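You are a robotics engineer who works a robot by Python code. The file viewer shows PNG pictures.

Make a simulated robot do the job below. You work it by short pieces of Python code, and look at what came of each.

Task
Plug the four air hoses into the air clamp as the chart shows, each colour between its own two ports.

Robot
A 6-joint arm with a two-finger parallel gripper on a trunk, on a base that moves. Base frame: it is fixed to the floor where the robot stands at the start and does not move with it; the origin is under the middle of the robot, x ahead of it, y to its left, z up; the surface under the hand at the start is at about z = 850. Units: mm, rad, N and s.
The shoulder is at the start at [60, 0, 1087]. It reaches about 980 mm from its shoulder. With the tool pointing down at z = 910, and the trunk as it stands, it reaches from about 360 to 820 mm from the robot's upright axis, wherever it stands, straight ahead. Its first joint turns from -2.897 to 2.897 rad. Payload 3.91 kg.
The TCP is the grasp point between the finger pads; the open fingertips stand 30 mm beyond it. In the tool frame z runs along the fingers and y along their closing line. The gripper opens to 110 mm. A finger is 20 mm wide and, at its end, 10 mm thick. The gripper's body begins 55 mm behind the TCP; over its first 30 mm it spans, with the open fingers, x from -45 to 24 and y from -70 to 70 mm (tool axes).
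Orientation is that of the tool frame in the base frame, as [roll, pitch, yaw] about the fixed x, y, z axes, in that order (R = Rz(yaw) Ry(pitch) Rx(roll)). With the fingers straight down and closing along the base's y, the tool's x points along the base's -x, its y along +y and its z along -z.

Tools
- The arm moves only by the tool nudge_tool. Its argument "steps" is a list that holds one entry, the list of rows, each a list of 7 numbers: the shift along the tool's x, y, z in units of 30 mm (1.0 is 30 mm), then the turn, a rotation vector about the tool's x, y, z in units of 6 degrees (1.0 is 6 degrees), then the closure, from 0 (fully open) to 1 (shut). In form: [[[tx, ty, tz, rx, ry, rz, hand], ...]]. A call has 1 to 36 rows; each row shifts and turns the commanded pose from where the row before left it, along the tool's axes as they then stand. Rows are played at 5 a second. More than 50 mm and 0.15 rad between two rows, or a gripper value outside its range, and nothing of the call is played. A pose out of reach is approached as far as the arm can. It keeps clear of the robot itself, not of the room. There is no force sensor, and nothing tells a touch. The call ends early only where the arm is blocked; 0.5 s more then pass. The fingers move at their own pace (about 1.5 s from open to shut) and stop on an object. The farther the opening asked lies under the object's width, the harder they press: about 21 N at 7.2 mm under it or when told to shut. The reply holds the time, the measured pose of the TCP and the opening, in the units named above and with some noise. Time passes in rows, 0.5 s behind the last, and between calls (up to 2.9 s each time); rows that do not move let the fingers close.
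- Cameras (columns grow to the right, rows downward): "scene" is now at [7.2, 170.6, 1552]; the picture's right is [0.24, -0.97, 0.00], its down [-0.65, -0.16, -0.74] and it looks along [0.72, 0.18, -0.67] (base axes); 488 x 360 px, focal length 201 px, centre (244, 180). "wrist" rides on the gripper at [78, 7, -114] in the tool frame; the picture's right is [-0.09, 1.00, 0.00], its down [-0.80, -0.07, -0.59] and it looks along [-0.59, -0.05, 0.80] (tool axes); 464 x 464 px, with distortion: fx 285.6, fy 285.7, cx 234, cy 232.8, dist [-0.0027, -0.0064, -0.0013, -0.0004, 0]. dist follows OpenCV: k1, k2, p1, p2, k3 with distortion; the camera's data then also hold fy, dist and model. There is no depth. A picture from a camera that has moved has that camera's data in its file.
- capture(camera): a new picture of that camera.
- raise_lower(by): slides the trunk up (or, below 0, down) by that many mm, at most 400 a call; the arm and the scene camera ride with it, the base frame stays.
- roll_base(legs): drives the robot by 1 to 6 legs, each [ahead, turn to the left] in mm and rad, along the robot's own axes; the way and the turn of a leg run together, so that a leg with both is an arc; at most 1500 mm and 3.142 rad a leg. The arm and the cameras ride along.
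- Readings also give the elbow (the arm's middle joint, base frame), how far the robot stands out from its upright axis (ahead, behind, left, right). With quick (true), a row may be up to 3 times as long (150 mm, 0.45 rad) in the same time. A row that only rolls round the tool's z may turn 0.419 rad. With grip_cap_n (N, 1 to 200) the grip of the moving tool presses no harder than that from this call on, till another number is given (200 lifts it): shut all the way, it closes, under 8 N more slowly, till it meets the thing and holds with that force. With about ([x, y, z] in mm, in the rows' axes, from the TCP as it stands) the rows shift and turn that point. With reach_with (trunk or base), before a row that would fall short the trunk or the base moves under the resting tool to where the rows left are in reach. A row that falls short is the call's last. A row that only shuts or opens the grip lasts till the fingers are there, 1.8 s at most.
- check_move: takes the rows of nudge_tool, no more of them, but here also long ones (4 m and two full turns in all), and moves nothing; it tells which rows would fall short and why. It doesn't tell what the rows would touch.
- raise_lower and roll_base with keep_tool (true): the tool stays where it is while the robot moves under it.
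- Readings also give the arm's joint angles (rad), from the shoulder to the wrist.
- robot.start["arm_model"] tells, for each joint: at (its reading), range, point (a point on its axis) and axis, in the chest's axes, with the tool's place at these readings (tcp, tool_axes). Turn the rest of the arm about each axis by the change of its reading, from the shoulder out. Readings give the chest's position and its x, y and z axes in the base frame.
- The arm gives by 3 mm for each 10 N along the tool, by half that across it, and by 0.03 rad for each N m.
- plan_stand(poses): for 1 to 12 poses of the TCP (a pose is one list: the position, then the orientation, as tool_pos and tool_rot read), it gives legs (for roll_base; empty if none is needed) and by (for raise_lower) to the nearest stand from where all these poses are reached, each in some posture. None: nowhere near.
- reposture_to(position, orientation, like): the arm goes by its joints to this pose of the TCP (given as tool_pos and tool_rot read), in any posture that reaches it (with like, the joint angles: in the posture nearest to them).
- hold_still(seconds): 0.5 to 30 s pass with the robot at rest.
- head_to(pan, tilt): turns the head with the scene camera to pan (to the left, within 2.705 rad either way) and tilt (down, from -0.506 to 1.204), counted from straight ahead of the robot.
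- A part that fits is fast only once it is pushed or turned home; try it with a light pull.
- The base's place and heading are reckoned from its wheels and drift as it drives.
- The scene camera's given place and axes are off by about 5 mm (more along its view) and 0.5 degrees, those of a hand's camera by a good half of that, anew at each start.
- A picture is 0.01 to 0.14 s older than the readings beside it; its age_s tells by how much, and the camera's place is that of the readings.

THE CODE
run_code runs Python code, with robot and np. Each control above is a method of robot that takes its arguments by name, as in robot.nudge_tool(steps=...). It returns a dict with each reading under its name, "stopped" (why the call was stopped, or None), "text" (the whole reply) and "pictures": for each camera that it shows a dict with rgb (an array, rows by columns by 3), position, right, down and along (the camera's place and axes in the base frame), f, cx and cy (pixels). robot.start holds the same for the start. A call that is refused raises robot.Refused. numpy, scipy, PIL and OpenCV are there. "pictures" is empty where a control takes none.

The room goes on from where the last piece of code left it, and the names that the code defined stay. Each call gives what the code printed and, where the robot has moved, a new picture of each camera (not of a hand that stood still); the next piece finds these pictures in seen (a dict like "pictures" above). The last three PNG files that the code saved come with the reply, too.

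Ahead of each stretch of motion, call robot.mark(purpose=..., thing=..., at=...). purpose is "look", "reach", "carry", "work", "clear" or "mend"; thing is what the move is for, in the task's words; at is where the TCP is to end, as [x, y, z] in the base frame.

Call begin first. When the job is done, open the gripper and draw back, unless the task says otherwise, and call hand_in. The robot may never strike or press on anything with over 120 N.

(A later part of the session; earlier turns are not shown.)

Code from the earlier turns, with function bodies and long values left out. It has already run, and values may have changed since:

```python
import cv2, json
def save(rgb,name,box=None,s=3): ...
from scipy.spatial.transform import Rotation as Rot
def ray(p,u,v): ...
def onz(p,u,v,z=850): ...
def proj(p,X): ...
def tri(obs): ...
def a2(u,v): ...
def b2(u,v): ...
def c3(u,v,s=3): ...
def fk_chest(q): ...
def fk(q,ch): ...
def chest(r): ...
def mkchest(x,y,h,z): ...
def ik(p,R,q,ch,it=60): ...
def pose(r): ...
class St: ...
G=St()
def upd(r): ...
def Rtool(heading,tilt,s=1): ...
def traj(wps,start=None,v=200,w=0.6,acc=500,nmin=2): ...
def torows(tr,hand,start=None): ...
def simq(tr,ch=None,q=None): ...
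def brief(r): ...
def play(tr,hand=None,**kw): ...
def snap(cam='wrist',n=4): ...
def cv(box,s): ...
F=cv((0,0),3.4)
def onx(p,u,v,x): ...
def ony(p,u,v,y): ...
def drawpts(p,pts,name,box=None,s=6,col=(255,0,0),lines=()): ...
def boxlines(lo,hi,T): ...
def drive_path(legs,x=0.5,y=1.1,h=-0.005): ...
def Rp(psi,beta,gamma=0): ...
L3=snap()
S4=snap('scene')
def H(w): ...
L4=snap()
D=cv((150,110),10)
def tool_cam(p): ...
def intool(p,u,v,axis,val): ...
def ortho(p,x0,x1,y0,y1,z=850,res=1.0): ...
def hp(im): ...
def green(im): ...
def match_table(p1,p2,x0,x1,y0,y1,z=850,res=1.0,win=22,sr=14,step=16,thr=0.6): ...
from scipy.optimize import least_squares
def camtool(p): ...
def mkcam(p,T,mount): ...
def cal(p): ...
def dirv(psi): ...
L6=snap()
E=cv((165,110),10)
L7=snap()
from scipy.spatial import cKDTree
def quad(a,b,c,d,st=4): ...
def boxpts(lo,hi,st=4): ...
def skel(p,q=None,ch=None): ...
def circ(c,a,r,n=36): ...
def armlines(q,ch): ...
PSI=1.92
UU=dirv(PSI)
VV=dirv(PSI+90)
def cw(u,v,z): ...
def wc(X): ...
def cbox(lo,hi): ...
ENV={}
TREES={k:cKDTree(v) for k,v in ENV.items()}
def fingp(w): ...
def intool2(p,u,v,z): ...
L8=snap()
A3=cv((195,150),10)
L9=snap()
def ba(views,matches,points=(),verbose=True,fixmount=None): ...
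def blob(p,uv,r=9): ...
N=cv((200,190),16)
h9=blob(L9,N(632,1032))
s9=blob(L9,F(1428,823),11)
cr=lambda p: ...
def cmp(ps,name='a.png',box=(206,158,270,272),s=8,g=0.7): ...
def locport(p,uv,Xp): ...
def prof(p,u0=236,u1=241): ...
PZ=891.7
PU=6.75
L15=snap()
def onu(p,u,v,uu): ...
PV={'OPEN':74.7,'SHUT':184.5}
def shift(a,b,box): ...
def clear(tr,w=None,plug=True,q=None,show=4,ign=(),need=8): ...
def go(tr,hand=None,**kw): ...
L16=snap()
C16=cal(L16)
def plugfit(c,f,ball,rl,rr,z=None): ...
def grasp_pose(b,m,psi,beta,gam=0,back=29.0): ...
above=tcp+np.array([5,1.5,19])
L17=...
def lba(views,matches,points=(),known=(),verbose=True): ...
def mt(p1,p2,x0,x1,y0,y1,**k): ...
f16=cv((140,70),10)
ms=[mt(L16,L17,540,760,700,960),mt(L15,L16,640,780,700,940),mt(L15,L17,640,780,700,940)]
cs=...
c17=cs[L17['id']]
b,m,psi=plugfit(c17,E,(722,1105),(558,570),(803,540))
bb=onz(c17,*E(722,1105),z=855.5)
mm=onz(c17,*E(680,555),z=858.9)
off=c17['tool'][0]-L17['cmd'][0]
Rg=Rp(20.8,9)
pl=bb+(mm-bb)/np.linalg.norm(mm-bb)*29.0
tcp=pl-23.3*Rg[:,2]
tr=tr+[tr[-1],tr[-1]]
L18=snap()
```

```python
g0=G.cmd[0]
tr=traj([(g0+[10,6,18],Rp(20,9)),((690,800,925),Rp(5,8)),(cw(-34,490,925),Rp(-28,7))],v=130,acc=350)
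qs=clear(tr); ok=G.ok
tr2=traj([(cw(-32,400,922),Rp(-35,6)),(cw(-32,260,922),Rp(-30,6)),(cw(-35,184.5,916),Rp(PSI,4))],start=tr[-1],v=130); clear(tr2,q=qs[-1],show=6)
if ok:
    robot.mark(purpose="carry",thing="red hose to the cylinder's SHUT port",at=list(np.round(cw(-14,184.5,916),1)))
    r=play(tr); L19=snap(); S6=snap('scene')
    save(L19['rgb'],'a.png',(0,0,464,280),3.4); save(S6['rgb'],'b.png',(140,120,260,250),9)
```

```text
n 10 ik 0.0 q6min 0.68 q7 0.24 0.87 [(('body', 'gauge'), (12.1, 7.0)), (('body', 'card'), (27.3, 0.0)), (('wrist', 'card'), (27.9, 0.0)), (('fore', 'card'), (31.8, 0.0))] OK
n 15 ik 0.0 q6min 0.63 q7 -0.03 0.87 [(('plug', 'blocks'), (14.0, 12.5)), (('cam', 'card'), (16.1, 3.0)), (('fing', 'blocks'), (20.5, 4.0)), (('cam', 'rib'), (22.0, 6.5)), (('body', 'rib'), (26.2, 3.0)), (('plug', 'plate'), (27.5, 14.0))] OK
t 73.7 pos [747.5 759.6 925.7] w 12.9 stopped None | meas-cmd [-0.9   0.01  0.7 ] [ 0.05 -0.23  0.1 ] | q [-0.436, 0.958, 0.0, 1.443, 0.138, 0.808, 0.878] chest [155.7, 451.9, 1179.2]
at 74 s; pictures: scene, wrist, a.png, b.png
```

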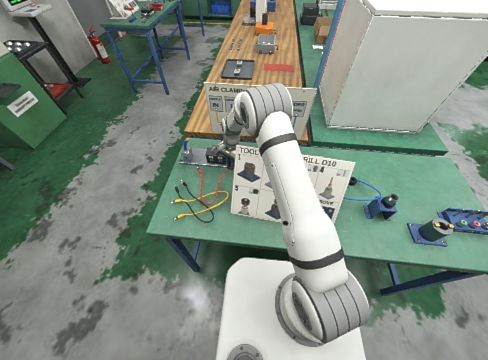

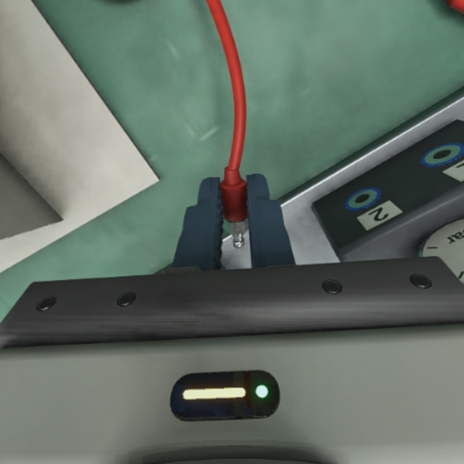

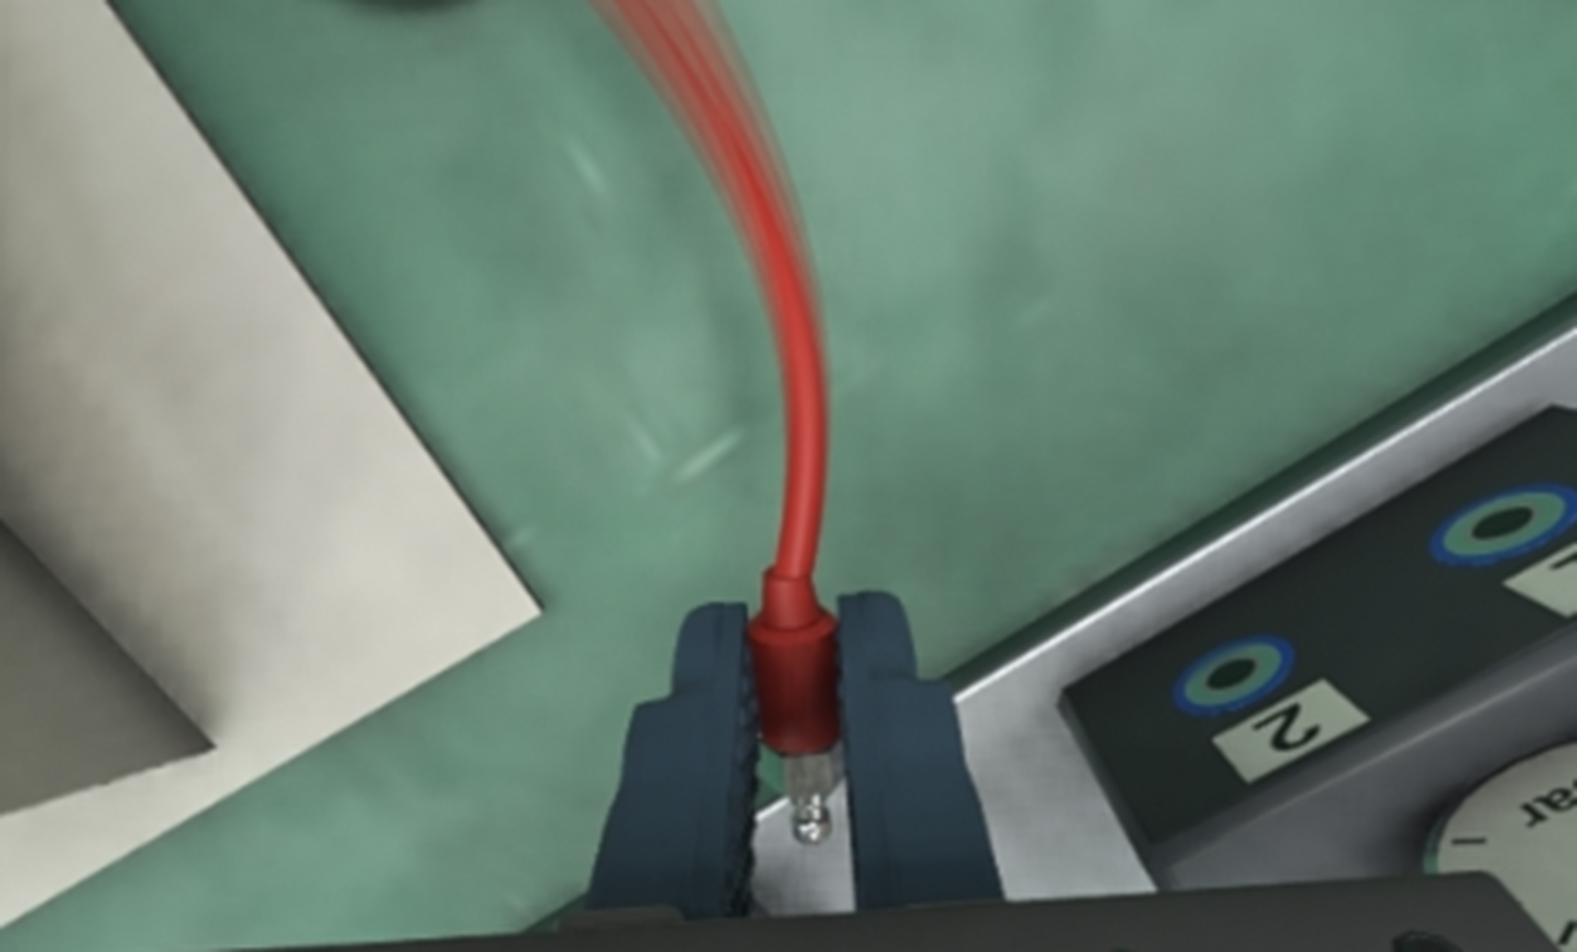

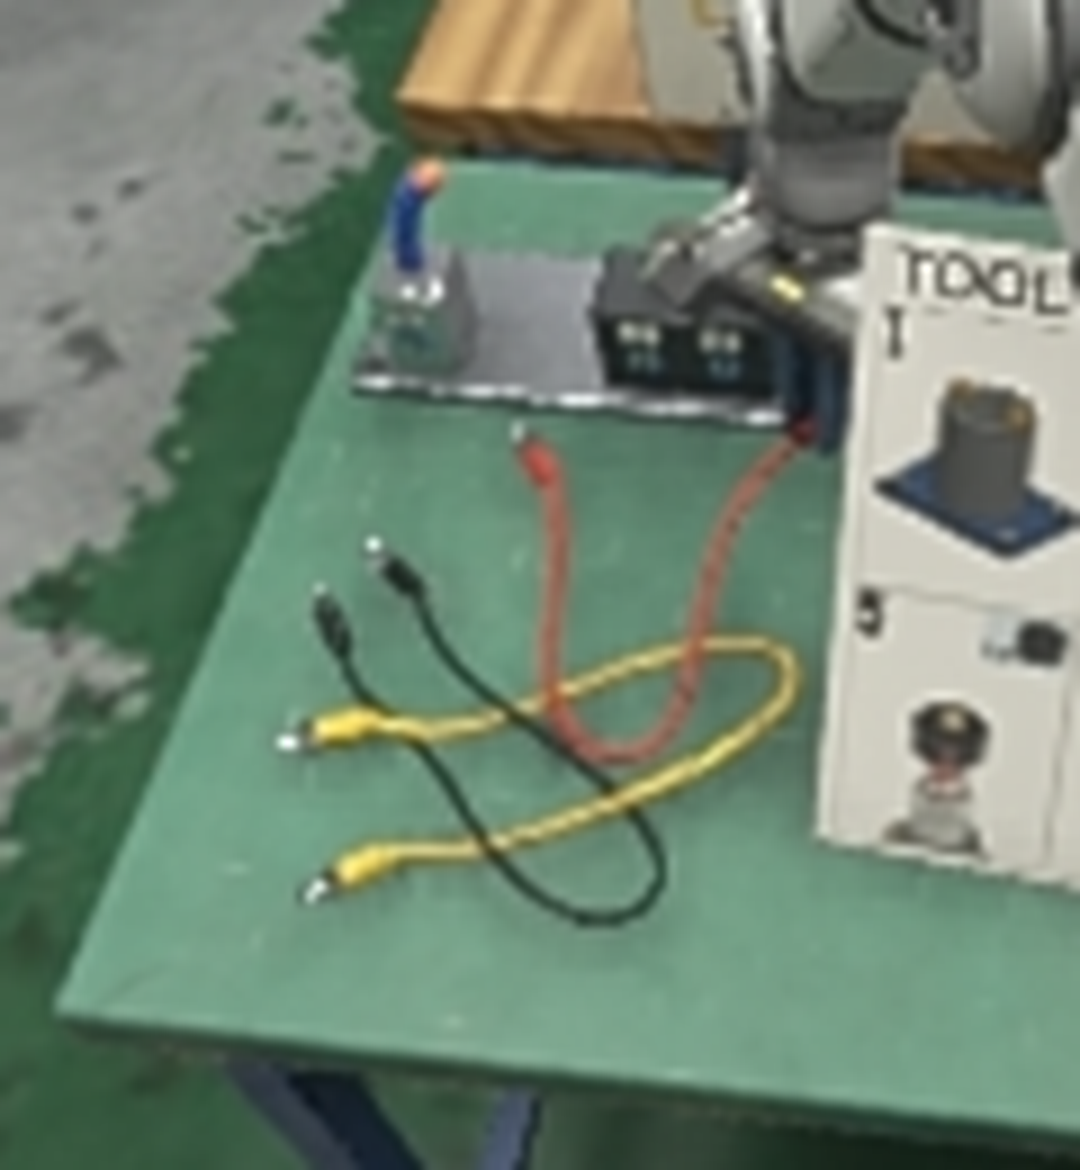

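```python
tr2=traj([(cw(-32,400,922),Rp(-35,6)),(cw(-32,270,922),Rp(-32,6))],v=120,acc=300)
r=go(tr2)
L20=snap(); S7=snap('scene'); print('card',shift(S4,S7,(226,185,250,222)))
save(L20['rgb'],'a.png',(0,0,464,280),3.4); save(S7['rgb'],'b.png',(140,120,260,250),9)
```

```text
n 12 ik 0.0 q6min 0.67 q7 0.6 0.87 [(('cam', 'card'), (16.2, 4.0)), (('plug', 'blocks'), (16.7, 7.5)), (('fing', 'blocks'), (20.5, 5.5)), (('cam', 'rib'), (22.5, 8.0))] OK
t 77.1 pos [755.8 541.  922.5] w 12.9 stopped None | meas-cmd [-1.97  1.22  0.5 ] [-0.2  -0.26  0.06] | q [-0.084, 0.852, 0.0, 1.698, 0.103, 0.672, 0.609] chest [155.9, 451.8, 1179.2]
card (-0.0020304948641989284, -0.08318893636581493)
at 77 s; pictures: scene, wrist, a.png, b.png
```

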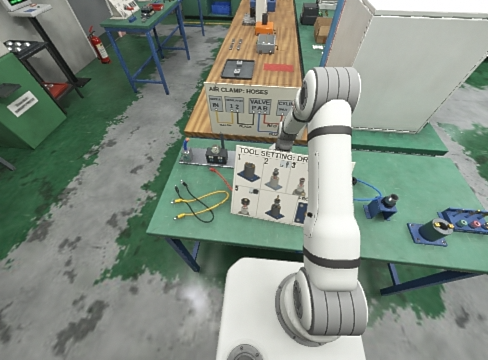

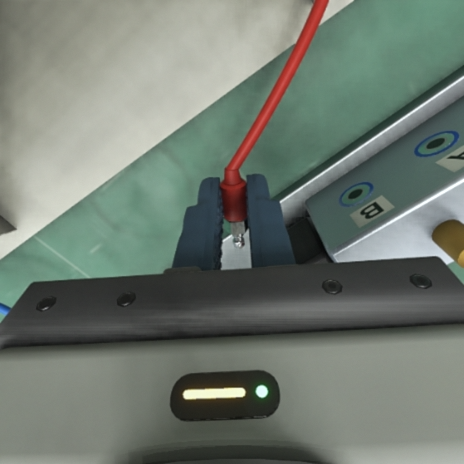

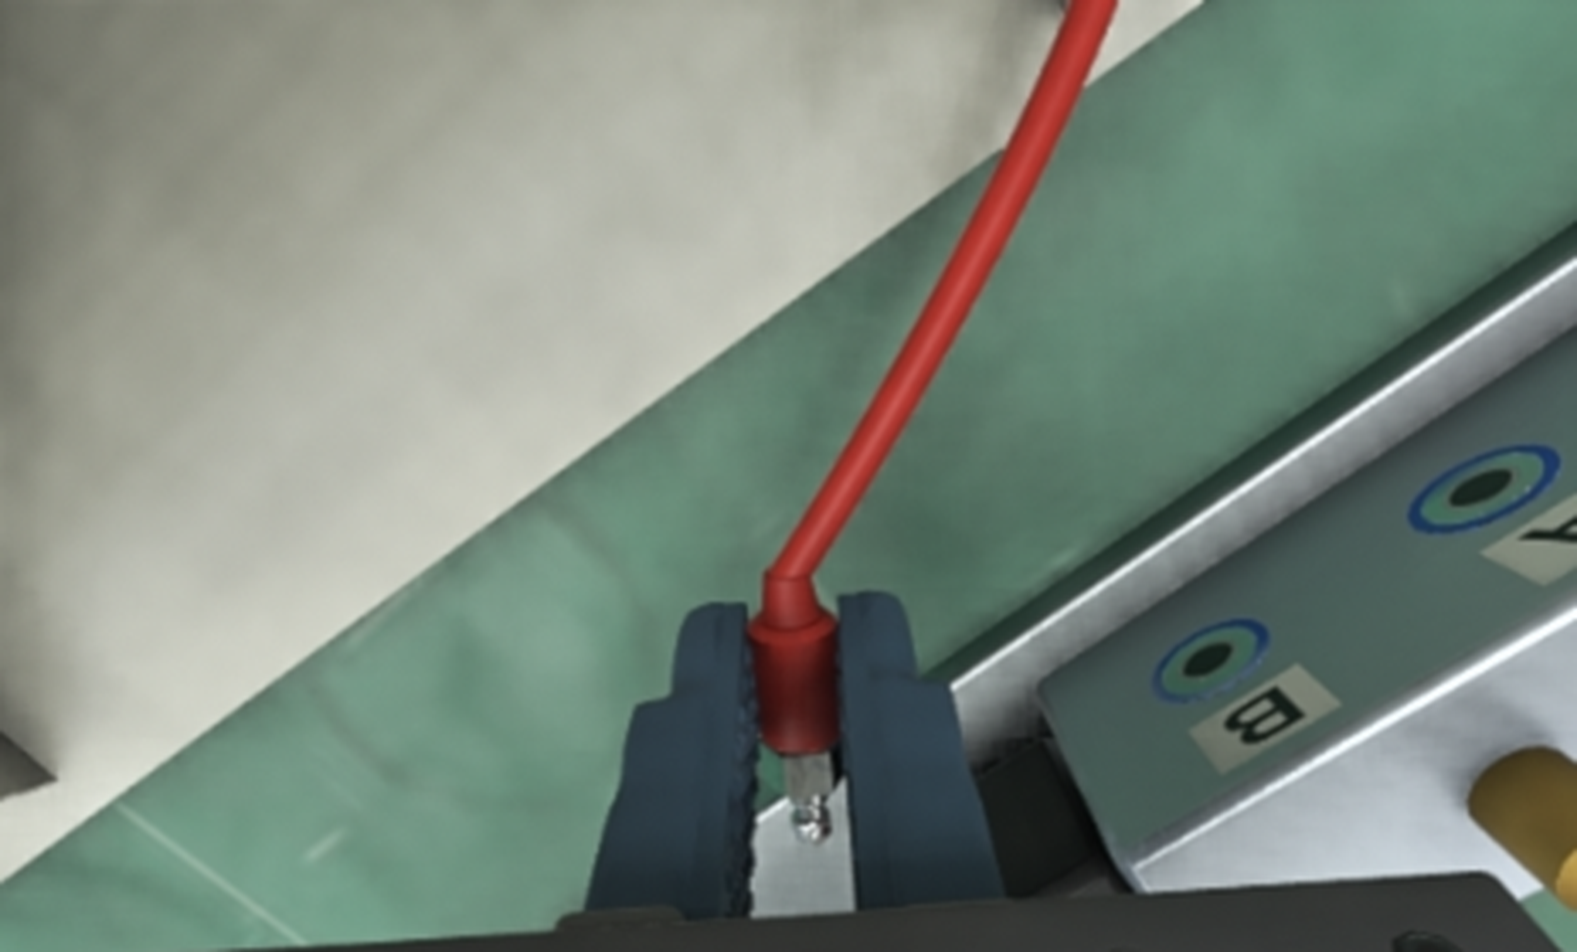

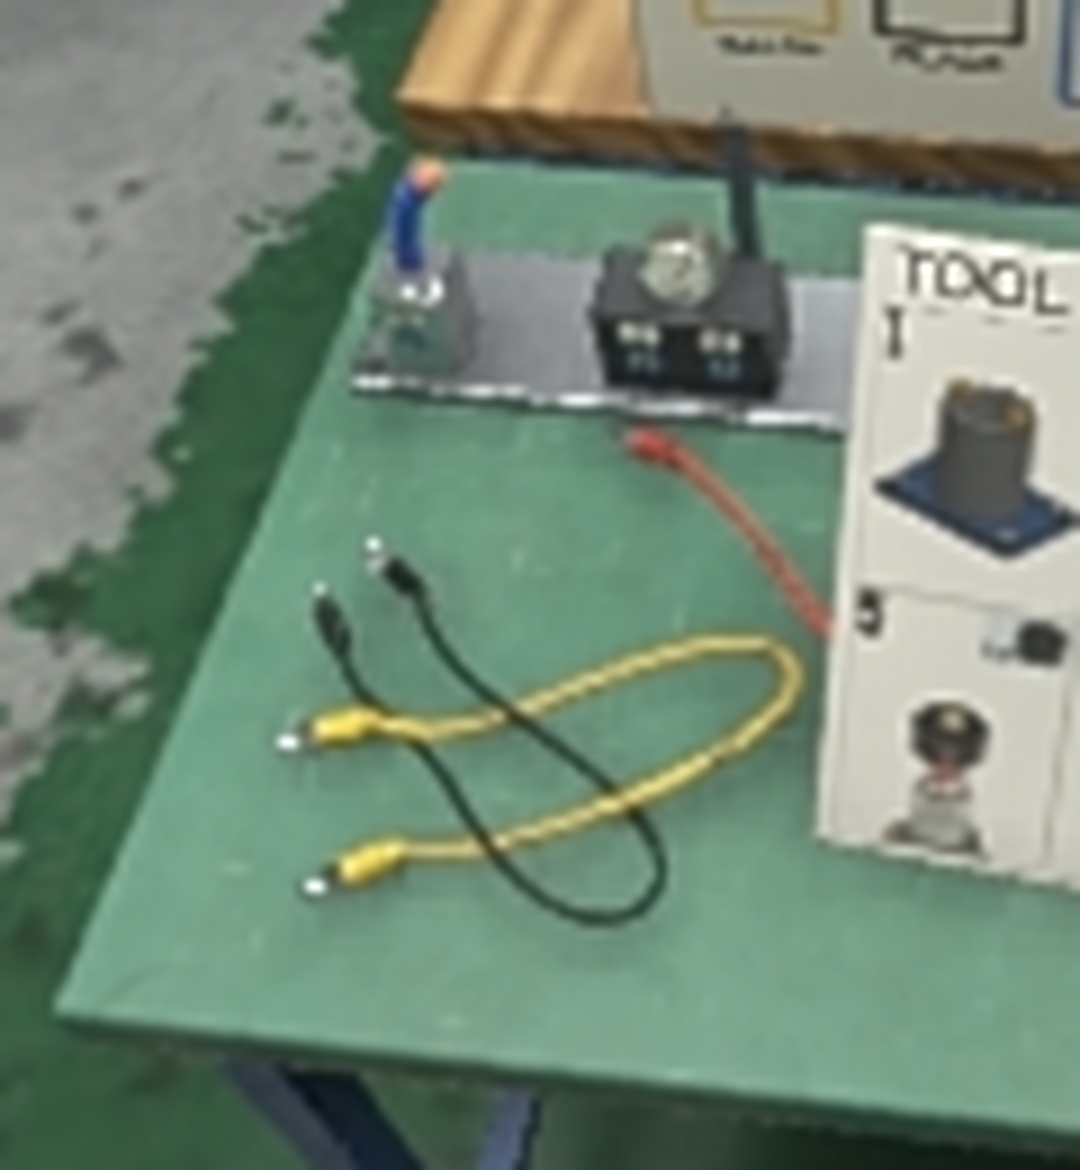

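```python
ms.append(mt(L17,L18,540,740,720,920))
cs,Xq=lba([L16,L17,L18],[ms[0],ms[-1]],[[(L16['id'],f16(647,965)),(L17['id'],E(722,1105))]])
c18=cs[L18['id']]; T=c18['tool']
print('ball',T[1].T@(bb-T[0]),'rear',T[1].T@(mm-T[0]),'tool z over table',T[0][2]-G.tz)
cmp([L8,L18,L20],box=(212,162,260,254),s=10)
def cprof(p):
    vs=np.arange(162,254); us=231.6+(vs-170)*(239-231.6)/70
    return np.stack([cv2.remap(p['rgb'].astype(np.float32),(us+d).astype(np.float32)[None],vs.astype(np.float32)[None],cv2.INTER_LINEAR)[0] for d in (-1.5,-.5,.5,1.5)]).mean(0)
import matplotlib; matplotlib.use('Agg'); import matplotlib.pyplot as plt
def plotprof(ps,name='b.png'):
    fig,ax=plt.subplots(len(ps),1,figsize=(16,3*len(ps)),sharex=True)
    for a_,p in zip(ax,ps):
        pr=cprof(p)
        for k,c in enumerate('rgb'): a_.plot(np.arange(162,254),pr[:,k],c,marker='.')
        a_.set_xticks(np.arange(162,254,2)); a_.grid(True); a_.set_title(str(p['id']))
    plt.tight_layout(); plt.savefig(name); plt.close()
plotprof([L7,L8,L18,L20])
```

```text
matches 20 21 18
19 [1.01 0.71 0.12] [ 0.05 -0.03 -0.03] vs cmd [-1.35  1.24 -1.37] [-0.16 -0.3  -0.22]
20 [-0.44 -0.24 -1.08] [-0.09  0.02 -0.05] vs cmd [-0.69  0.76 -0.83] [-0.12 -0.15  0.17]
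21 [-0.57 -0.47  0.63] [ 0.02 -0.02  0.08] vs cmd [-1.29  1.4  -0.58] [-0.02 -0.33  0.09]
pt 0 [650.5  794.31 853.52] [-130.68  527.98  853.52] [[0.2, -0.1], [-0.1, 0.1]]
ball [-28.87  -1.35  21.42] rear [ 8.59 -1.03 23.71] tool z over table 31.593009039740878
Traceback (most recent call last):
  File "code47", line 10, in <module>
    import matplotlib; matplotlib.use('Agg'); import matplotlib.pyplot as plt
    ^^^^^^^^^^^^^^^^^
ModuleNotFoundError: No module named 'matplotlib'
at 77 s; pictures: a.png
```

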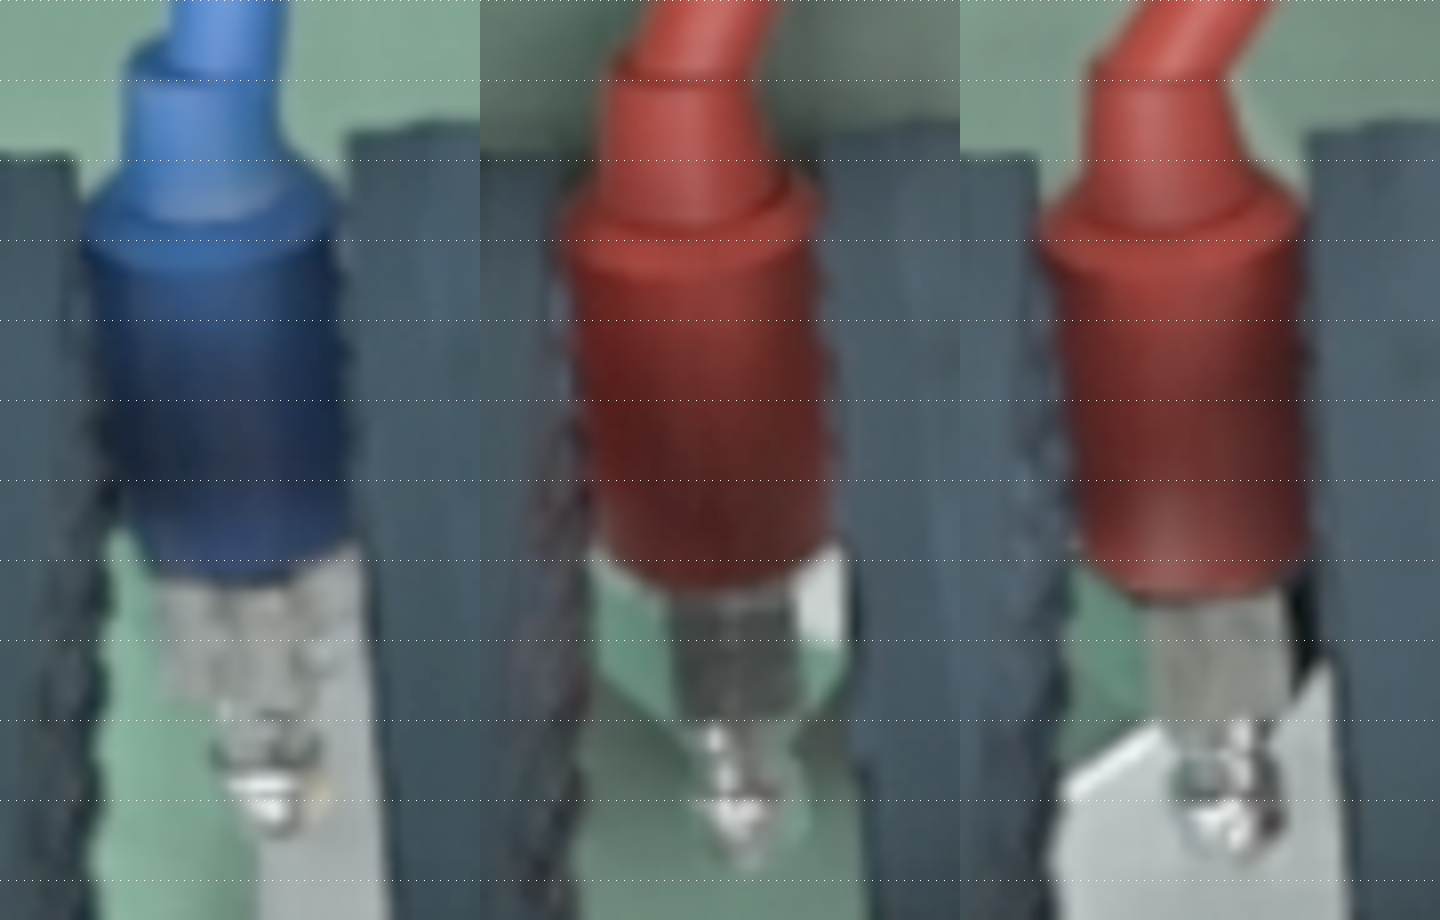

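```python
CT=lambda:mkcam(L8,(np.zeros(3),np.eye(3)),G.mount)
RAD=np.array([3.9,4.9,6.8,6.6,6.3,0.0]); REFv=np.array([77,222,268,585,702,838.])
def vv(y): return 162+(np.array(y,float)+.5)/10-.5
def uline(v): return 231.6+(v-170)*(239-231.6)/70
def edge_pts(x0,z0,th,S_):
    ax=np.array([-np.cos(th),0,np.sin(th)]); up=np.array([-np.sin(th),0,-np.cos(th)])
    X=np.array([x0,0,z0])+np.outer(S_,ax)+np.outer(RAD,up)
    d=X[5]-CT()['position']; d[1]=0; d/=np.linalg.norm(d); X[5]+=3.5*np.array([-d[2],0,d[0]])   # ball's outline
    return X
S0=least_squares(lambda S_:proj(CT(),edge_pts(0,25.1,0,S_))[:,1]-vv(REFv),np.array([-17,-9,-9,11,20,29.])).x; print('stations',S0)
def inhand(picks,zprior,sz=0.7):
    w=np.array([.3,.3,.4,.25,.3,.35]); pk=np.array(picks,float); okk=np.isfinite(pk)
    f=lambda x:np.r_[((proj(CT(),edge_pts(x[0],x[1],x[2],S0))[:,1]-vv(pk))/w)[okk],(x[1]-zprior)/sz]
    s=least_squares(f,[0,zprior,0.]); x0,z0,th=s.x; ax=np.array([-np.cos(th),0,np.sin(th)])
    ball=np.array([x0,0,z0])+S0[5]*ax; hexf=np.array([x0,0,z0])+S0[4]*ax
    print('x0 %.2f z0 %.2f nose-down in tool %.1f deg'%(x0,z0,np.degrees(th)),'ball',ball,'hex',hexf,'res',s.fun); return ball,hexf,np.degrees(th)
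ball,hexf,th=inhand([82,230,273,598,722,868],23.2)
inhand([82,230,273,598,722,868],24.2);inhand([82,230,273,598,722,868],22.2);
```

```text
stations [-17.05  -9.54  -7.91  11.77  20.02  30.64]
x0 0.06 z0 23.53 nose-down in tool -2.2 deg ball [-30.55   0.    22.34] hex [-19.95   0.    22.75] res [-0.4  -0.54  0.25  1.11  0.03 -0.6   0.48]
x0 -0.48 z0 24.40 nose-down in tool -2.8 deg ball [-31.08   0.    22.89] hex [-20.48   0.    23.42] res [-0.13 -0.52  0.13  0.85 -0.11 -0.35  0.29]
x0 0.60 z0 22.66 nose-down in tool -1.7 deg ball [-30.02   0.    21.77] hex [-19.41   0.    22.08] res [-0.67 -0.57  0.37  1.37  0.17 -0.84  0.66]
at 77 s; pictures: none, as the robot has not moved
```

```python
def preins(v,ball,beta,gap=11,gam=0):
    R=Rp(PSI,beta,gam); return cw(PU-gap,v,PZ)-R@ball,R
pre,Ri=preins(PV['SHUT'],ball,2.8); pre=pre+[0.8,-0.8,0.7]
tr=traj([(cw(-35,215,919),Rp(-14,4)),(pre,Ri)],v=110,acc=300)
r=go(tr,need=7)
L21=snap(); C21=cal(L21); print(camtool(L21)[0]-G.cmd[0])
drawpts(C21,[cw(PU,PV['SHUT'],PZ)],'a.png',(200,190,280,275),16); save(L21['rgb'],'b.png',(0,0,464,280),3.4)
```

```text
n 7 ik 0.0 q6min 0.61 q7 -0.03 0.57 [(('plug', 'blocks'), (11.6, 6.0)), (('cam', 'card'), (18.8, 3.0)), (('plug', 'plate'), (27.6, 6.0)), (('fing', 'blocks'), (29.8, 0.0))] OK
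t 79.2 pos [759.1 455.2 916.4] w 12.9 stopped None | meas-cmd [-0.66  1.73  0.2 ] [-0.26 -0.17  0.19] | q [0.049, 0.846, 0.0, 1.738, -0.009, 0.604, -0.024] chest [155.8, 452.0, 1179.2]
[-0.41  1.22 -0.1 ]
at 79 s; pictures: scene, wrist, a.png, b.png
```

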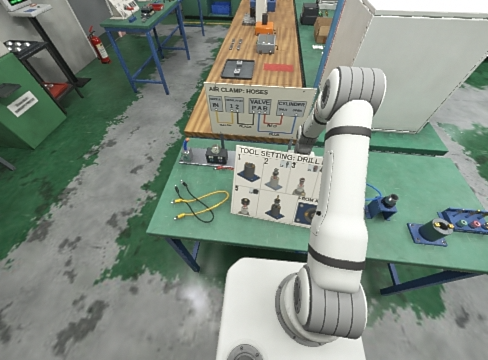

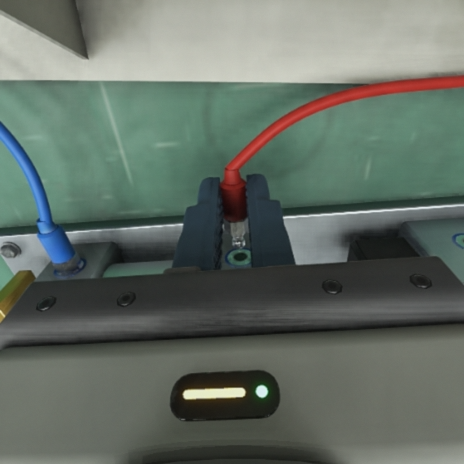

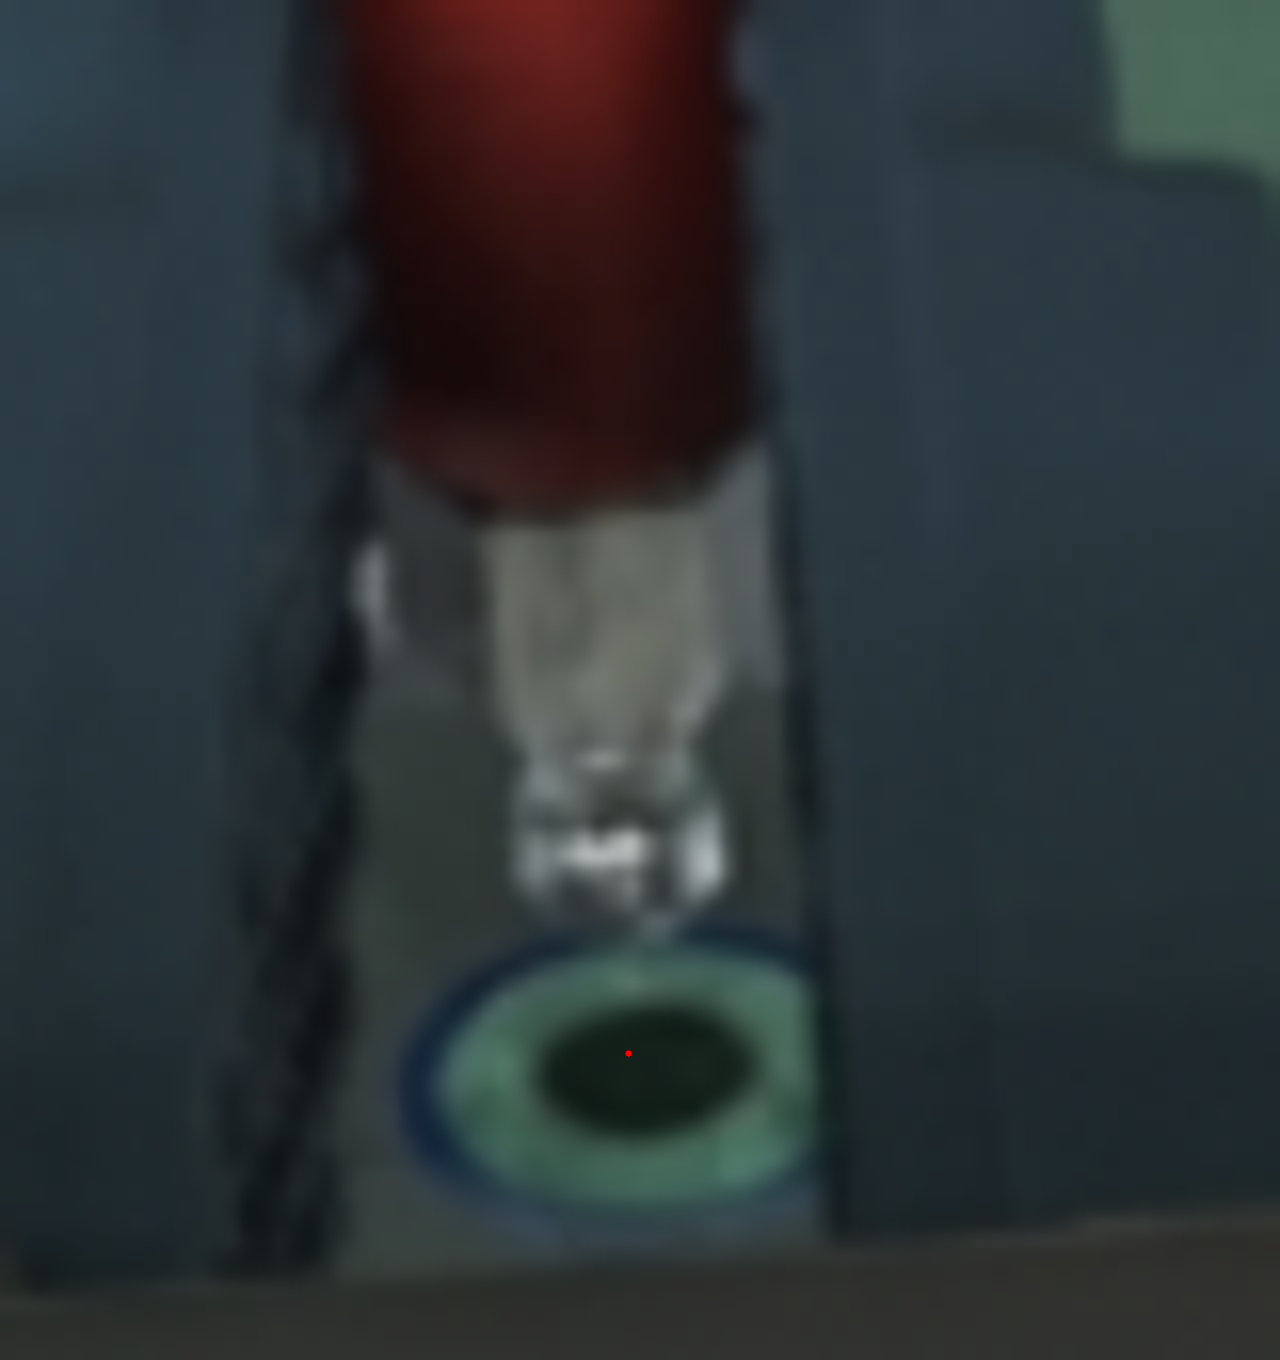

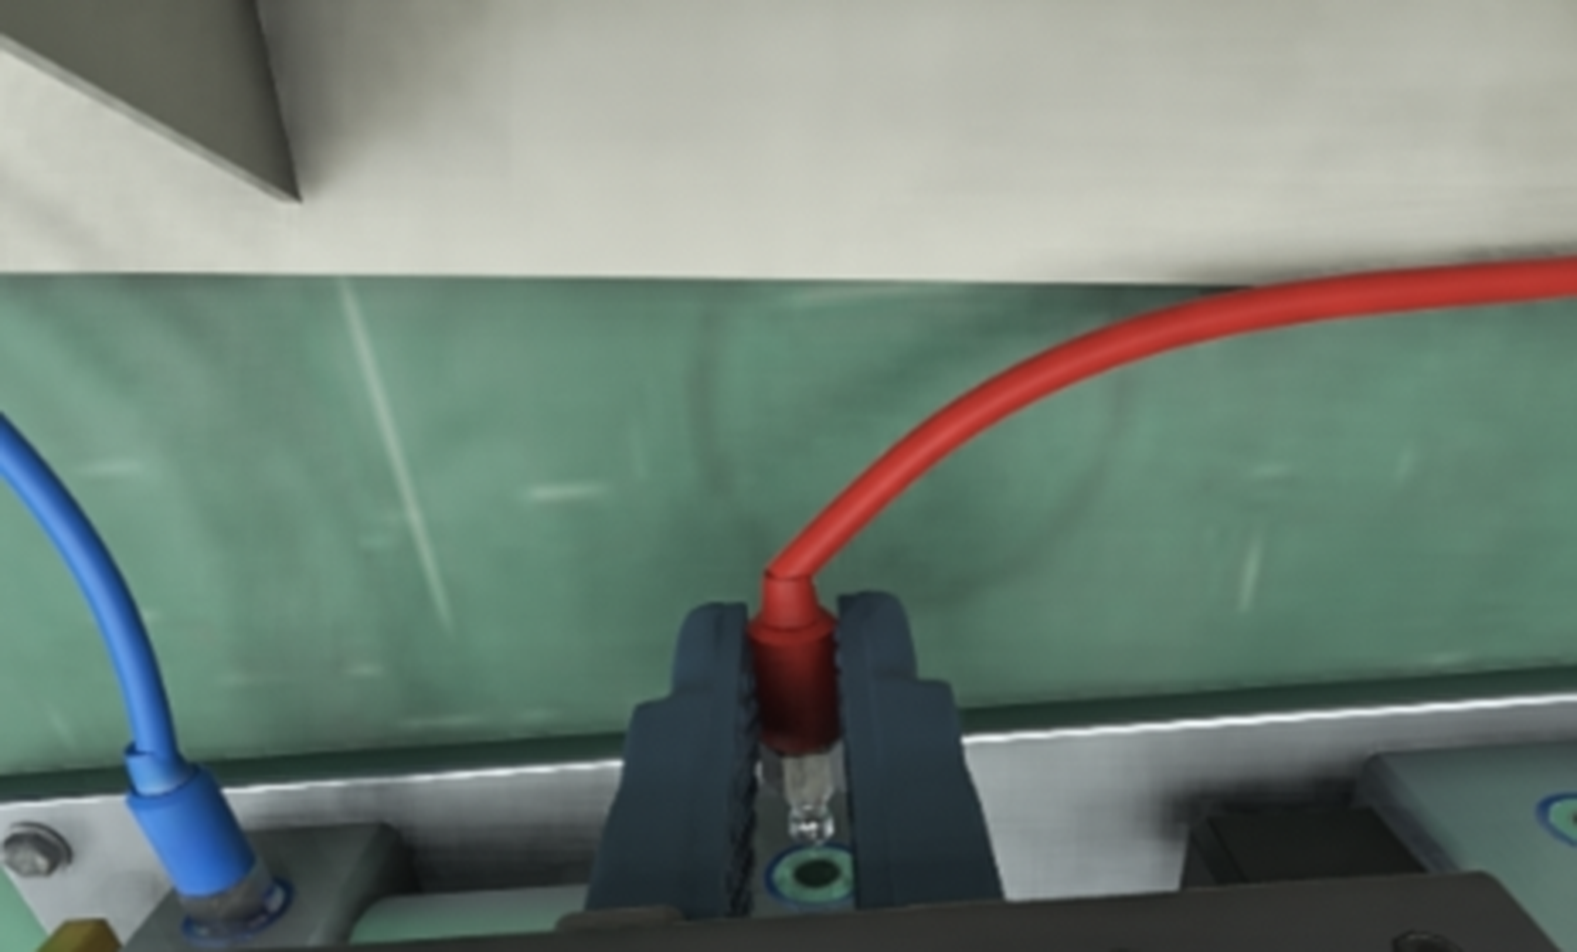

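```python
XO=np.array([802.92,345.89,891.75]); XS=np.array([799.68,455.63,891.65])
h21=blob(L21,N(645,1070)); print(h21)
ms=[mt(L9,L21,700,800,300,520),mt(L20,L21,700,800,380,620),mt(L3,L21,700,800,300,620,res=1,win=14,step=10,sr=6)]
cs,Xq=lba([L3,L9,L20,L21],ms,[],known=[(L9['id'],XO,h9[0]),(L9['id'],XS,s9[0]),(L21['id'],XS,h21[0]),(L3['id'],XO,A3(563,228)),(L3['id'],XS,A3(1293,277))])
c21=cs[L21['id']]; T=c21['tool']
def ballnow(c,uv,ball):
    y=intool(c,*uv,2,ball[2])[1]; return np.array([ball[0],y,ball[2]])
bt=ballnow(c21,N(620,850),ball); err=wc(XS)-wc(T[0]+T[1]@bt); print('ball in tool',bt,'port - ball (u,v,z)',err)
c=cal(L20); print('B',wc(onz(cs[L20['id']],*blob(L20,F(1206,659),10)[0],z=PZ)),'A',wc(onz(cs[L20['id']],*blob(L20,F(1480,487),11)[0],z=PZ)))
```

```text
(array([239.77, 256.46]), (np.float64(13.75), np.float64(8.5)))
matches 11 26 12
matches 24 26 6
matches 4 26 48
4 [-0.54  0.77 -0.01] [0.08 0.06 0.03] vs cmd [ 0.76  0.91 -0.23] [ 0.17 -0.16  0.02]
11 [ 0.71 -0.82  0.  ] [-0.02 -0.02  0.03] vs cmd [-0.05  0.72 -0.81] [ 0.03 -0.16 -0.15]
24 [ 0.17  0.32 -0.13] [ 0.   -0.01  0.02] vs cmd [-1.55  1.21  0.23] [-0.15 -0.1   0.16]
26 [-0.44 -0.42 -0.23] [ 0.03 -0.   -0.07] vs cmd [-0.85  0.8  -0.34] [-0.14 -0.21  0.01]
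ball in tool [-30.55   0.06  22.34] port - ball (u,v,z) [11.28 -0.02 -0.52]
B [  7.7  325.24 891.7 ] A [  7.82 370.35 891.7 ]
at 79 s; pictures: none, as the robot has not moved
```

```python
def lag(p,ref):
    """how far the tool stays behind its aim along the push, against a free pose"""
    d=lambda q:((camtool(q)[0]+pose(G.r)[0])/2-q['cmd'][0]) if q is p else None
    return -float((camtool(p)[0]-p['cmd'][0]-ref)@UU)
def insert(err,ref,name,over=7.8):
    p0=G.cmd[0]+err[1]*VV+np.array([0,0,err[2]]); seat=err[0]+10.6; ps=[]
    robot.mark(purpose="work",thing=name,at=list(np.round(p0+seat*UU,1)))
    play(traj([(p0+3*UU,None),(p0+(err[0]+2.7)*UU,None)],v=25,acc=100)); ps.append(snap()); l=lag(ps[-1],ref); print('lag at entry',round(l,1))
    G.p0=p0; G.seat=seat
    if l>4.0: cmp(ps); print('NOT ENTERED'); return ps
    play(traj([(p0+(seat+over)*UU,None)],v=20,acc=100)); ps.append(snap()); l=lag(ps[-1],ref); print('lag pushed',round(l,1),'-> past seat by',round(over-l,1))
    if over-l<-1.8: cmp(ps); print('NOT HOME?'); return ps
    play(traj([(p0+(seat-3.5)*UU,None)],v=25,acc=100)); ps.append(snap()); l=lag(ps[-1],ref); print('lag pulled',round(l,1))
    cmp(ps,box=(218,205,260,262),s=12); return ps
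I2=insert(err,T[0]-L21['cmd'][0],"red hose into the SHUT port")
```

```text
t 80.6 pos [771.8 455.8 917.2] w 12.9 stopped None | meas-cmd [-1.94  1.88  1.52] [-0.26 -0.12  0.02] | q [0.049, 0.867, 0.0, 1.688, -0.009, 0.634, -0.021] chest [155.4, 451.7, 1179.2]
lag at entry 2.3
t 82.1 pos [781.9 455.5 915.9] w 12.9 stopped None | meas-cmd [-7.53  1.05  0.22] [-0.23  0.75  0.02] | q [0.047, 0.892, 0.0, 1.632, -0.009, 0.681, -0.019] chest [154.9, 450.1, 1178.3]
lag pushed 7.7 -> past seat by 0.1
t 83.0 pos [781.  455.7 916.2] w 12.9 stopped None | meas-cmd [2.87 1.63 0.52] [-0.24 -0.63  0.07] | q [0.049, 0.876, 0.0, 1.665, -0.007, 0.637, -0.024] chest [157.2, 451.4, 1178.1]
lag pulled -3.7
at 83 s; pictures: scene, wrist, a.png
```

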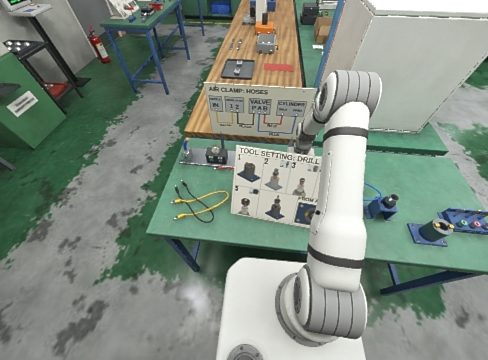

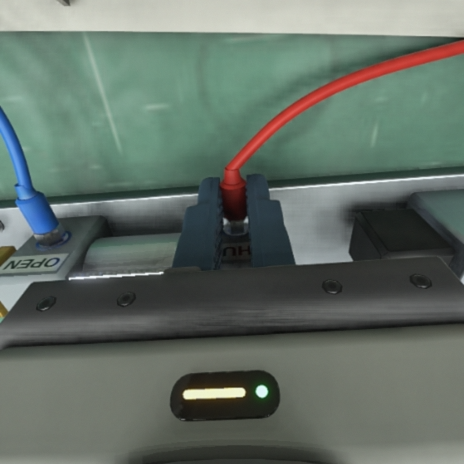

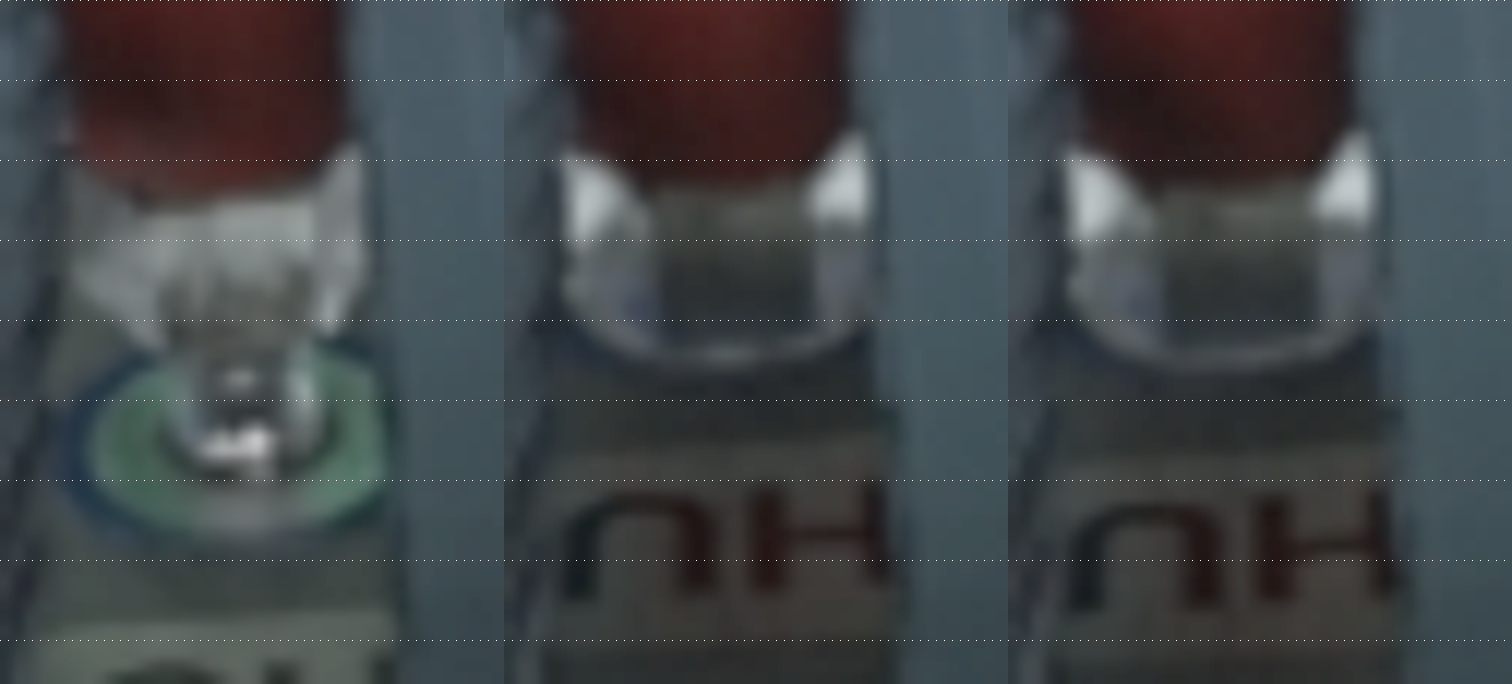

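```python
def addplug(v):
    ENV['plugs']=np.vstack([ENV['plugs'],cbox((PU-37,v-7,PZ-7),(PU,v+7,PZ+7))]); TREES['plugs']=cKDTree(ENV['plugs'])
addplug(PV['SHUT'])
S8=snap('scene',8); save(S8['rgb'],'a.png',(195,140,245,195),22)
```

```text
at 83 s; pictures: a.png
```

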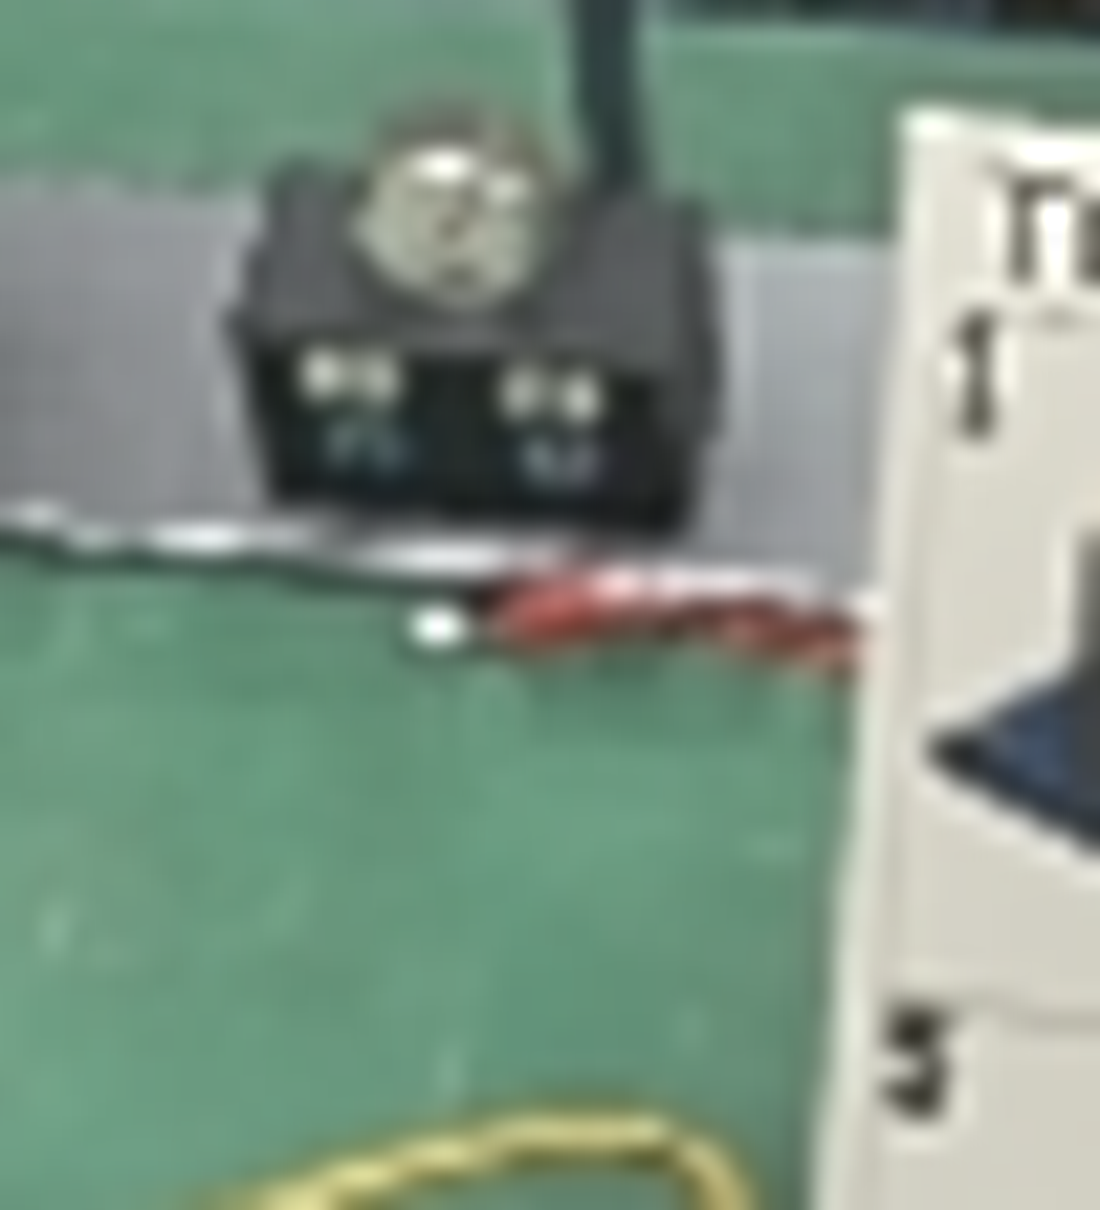

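```python
Z=cv((195,140),22)
print(onz(S8,*Z(437,625),z=857),onz(S8,*Z(555,605),z=858),'plate edge',onz(S8,*Z(440,555),z=861), 'port2',onz(S8,*Z(560,465),z=PZ))
def release(name):
    pn=G.p0+G.seat*UU
    robot.mark(purpose="clear",thing=name,at=list(np.round(pn+[0,0,25],1)))
    t1=traj([(pn,None)],v=25,acc=100); t1+=[t1[-1]]
    return pn,t1
pn,t1=release("red hose in the SHUT port")
t2=traj([(pn+[-2,0,24],Rp(PSI+3,5)),(cw(-20,260,948),Rp(35,7)),(cw(-22,420,955),Rp(75,5)),((757,815,960),Rp(97,3))],start=t1[-1],v=180)
clear(t2,w=30,plug=False,show=6,need=7)
if G.ok:
    r=play(t1,hand=[1.0]*(len(t1)-1)+[H(30)])
    robot.mark(purpose="reach",thing="red hose, second plug",at=[760,820,881])
    r=play(t2); L22=snap(); C22=cal(L22); print(camtool(L22)[0]-G.cmd[0])
    save(L22['rgb'],'a.png',(0,0,464,280),3.4); save(L22['rgb'],'b.png',(160,80,300,210),10)
```

```text
[766.06 854.3  857.  ] [775.19 828.78 858.  ] plate edge [783.37 857.37 861.  ] port2 [788.02 827.23 891.7 ]
n 17 ik 0.0 q6min 0.68 q7 -1.05 -0.05 [(('fing', 'blocks'), (6.3, 9.5)), (('fing', 'plugs'), (7.1, 0.0)), (('fing', 'gauge'), (15.7, 16.0)), (('fing', 'silencer'), (15.9, 10.5)), (('cam', 'card'), (22.5, 4.0)), (('body', 'rib'), (33.9, 9.0))] TIGHT
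at 83 s; pictures: none, as the robot has not moved
```

```python
t2=traj([(pn+[-2,0,24],Rp(PSI+3,5)),(cw(-24,260,952),Rp(38,7)),(cw(-28,420,964),Rp(78,5)),((754,812,964),Rp(100,3))],start=t1[-1],v=180)
clear(t2,w=30,plug=False,show=6,need=7)
if G.ok:
    robot.mark(purpose="clear",thing="red hose in the SHUT port",at=list(np.round(pn+[0,0,25],1)))
    r=play(t1,hand=[1.0]*(len(t1)-1)+[H(30)])
    robot.mark(purpose="reach",thing="red hose, second plug",at=[762,822,881])
    r=play(t2); L22=snap(); C22=cal(L22); print(camtool(L22)[0]-G.cmd[0])
    save(L22['rgb'],'a.png',(0,0,464,280),3.4); save(L22['rgb'],'b.png',(160,80,300,210),10)
```

```text
n 17 ik 0.0 q6min 0.69 q7 -1.1 -0.05 [(('fing', 'plugs'), (7.0, 0.0)), (('fing', 'blocks'), (11.8, 0.0)), (('cam', 'card'), (18.9, 5.0)), (('fing', 'gauge'), (19.7, 16.0)), (('fing', 'silencer'), (23.9, 9.5)), (('body', 'rib'), (29.2, 9.0))] OK
t 84.0 pos [779.9 455.6 915.9] w 29.6 stopped None | meas-cmd [-1.73  1.42  0.22] [-0.14 -0.17  0.13] | q [0.049, 0.88, 0.0, 1.66, -0.009, 0.649, -0.023] chest [156.0, 450.4, 1179.5]
t 87.8 pos [753.1 813.7 964.3] w 29.6 stopped None | meas-cmd [-0.9  1.7  0.3] [0.06 0.1  0.12] | q [-0.552, 0.944, 0.0, 1.339, -0.061, 0.883, -1.101] chest [155.8, 450.4, 1179.5]
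[-1.04  0.41 -0.56]
at 88 s; pictures: scene, wrist, a.png, b.png
```

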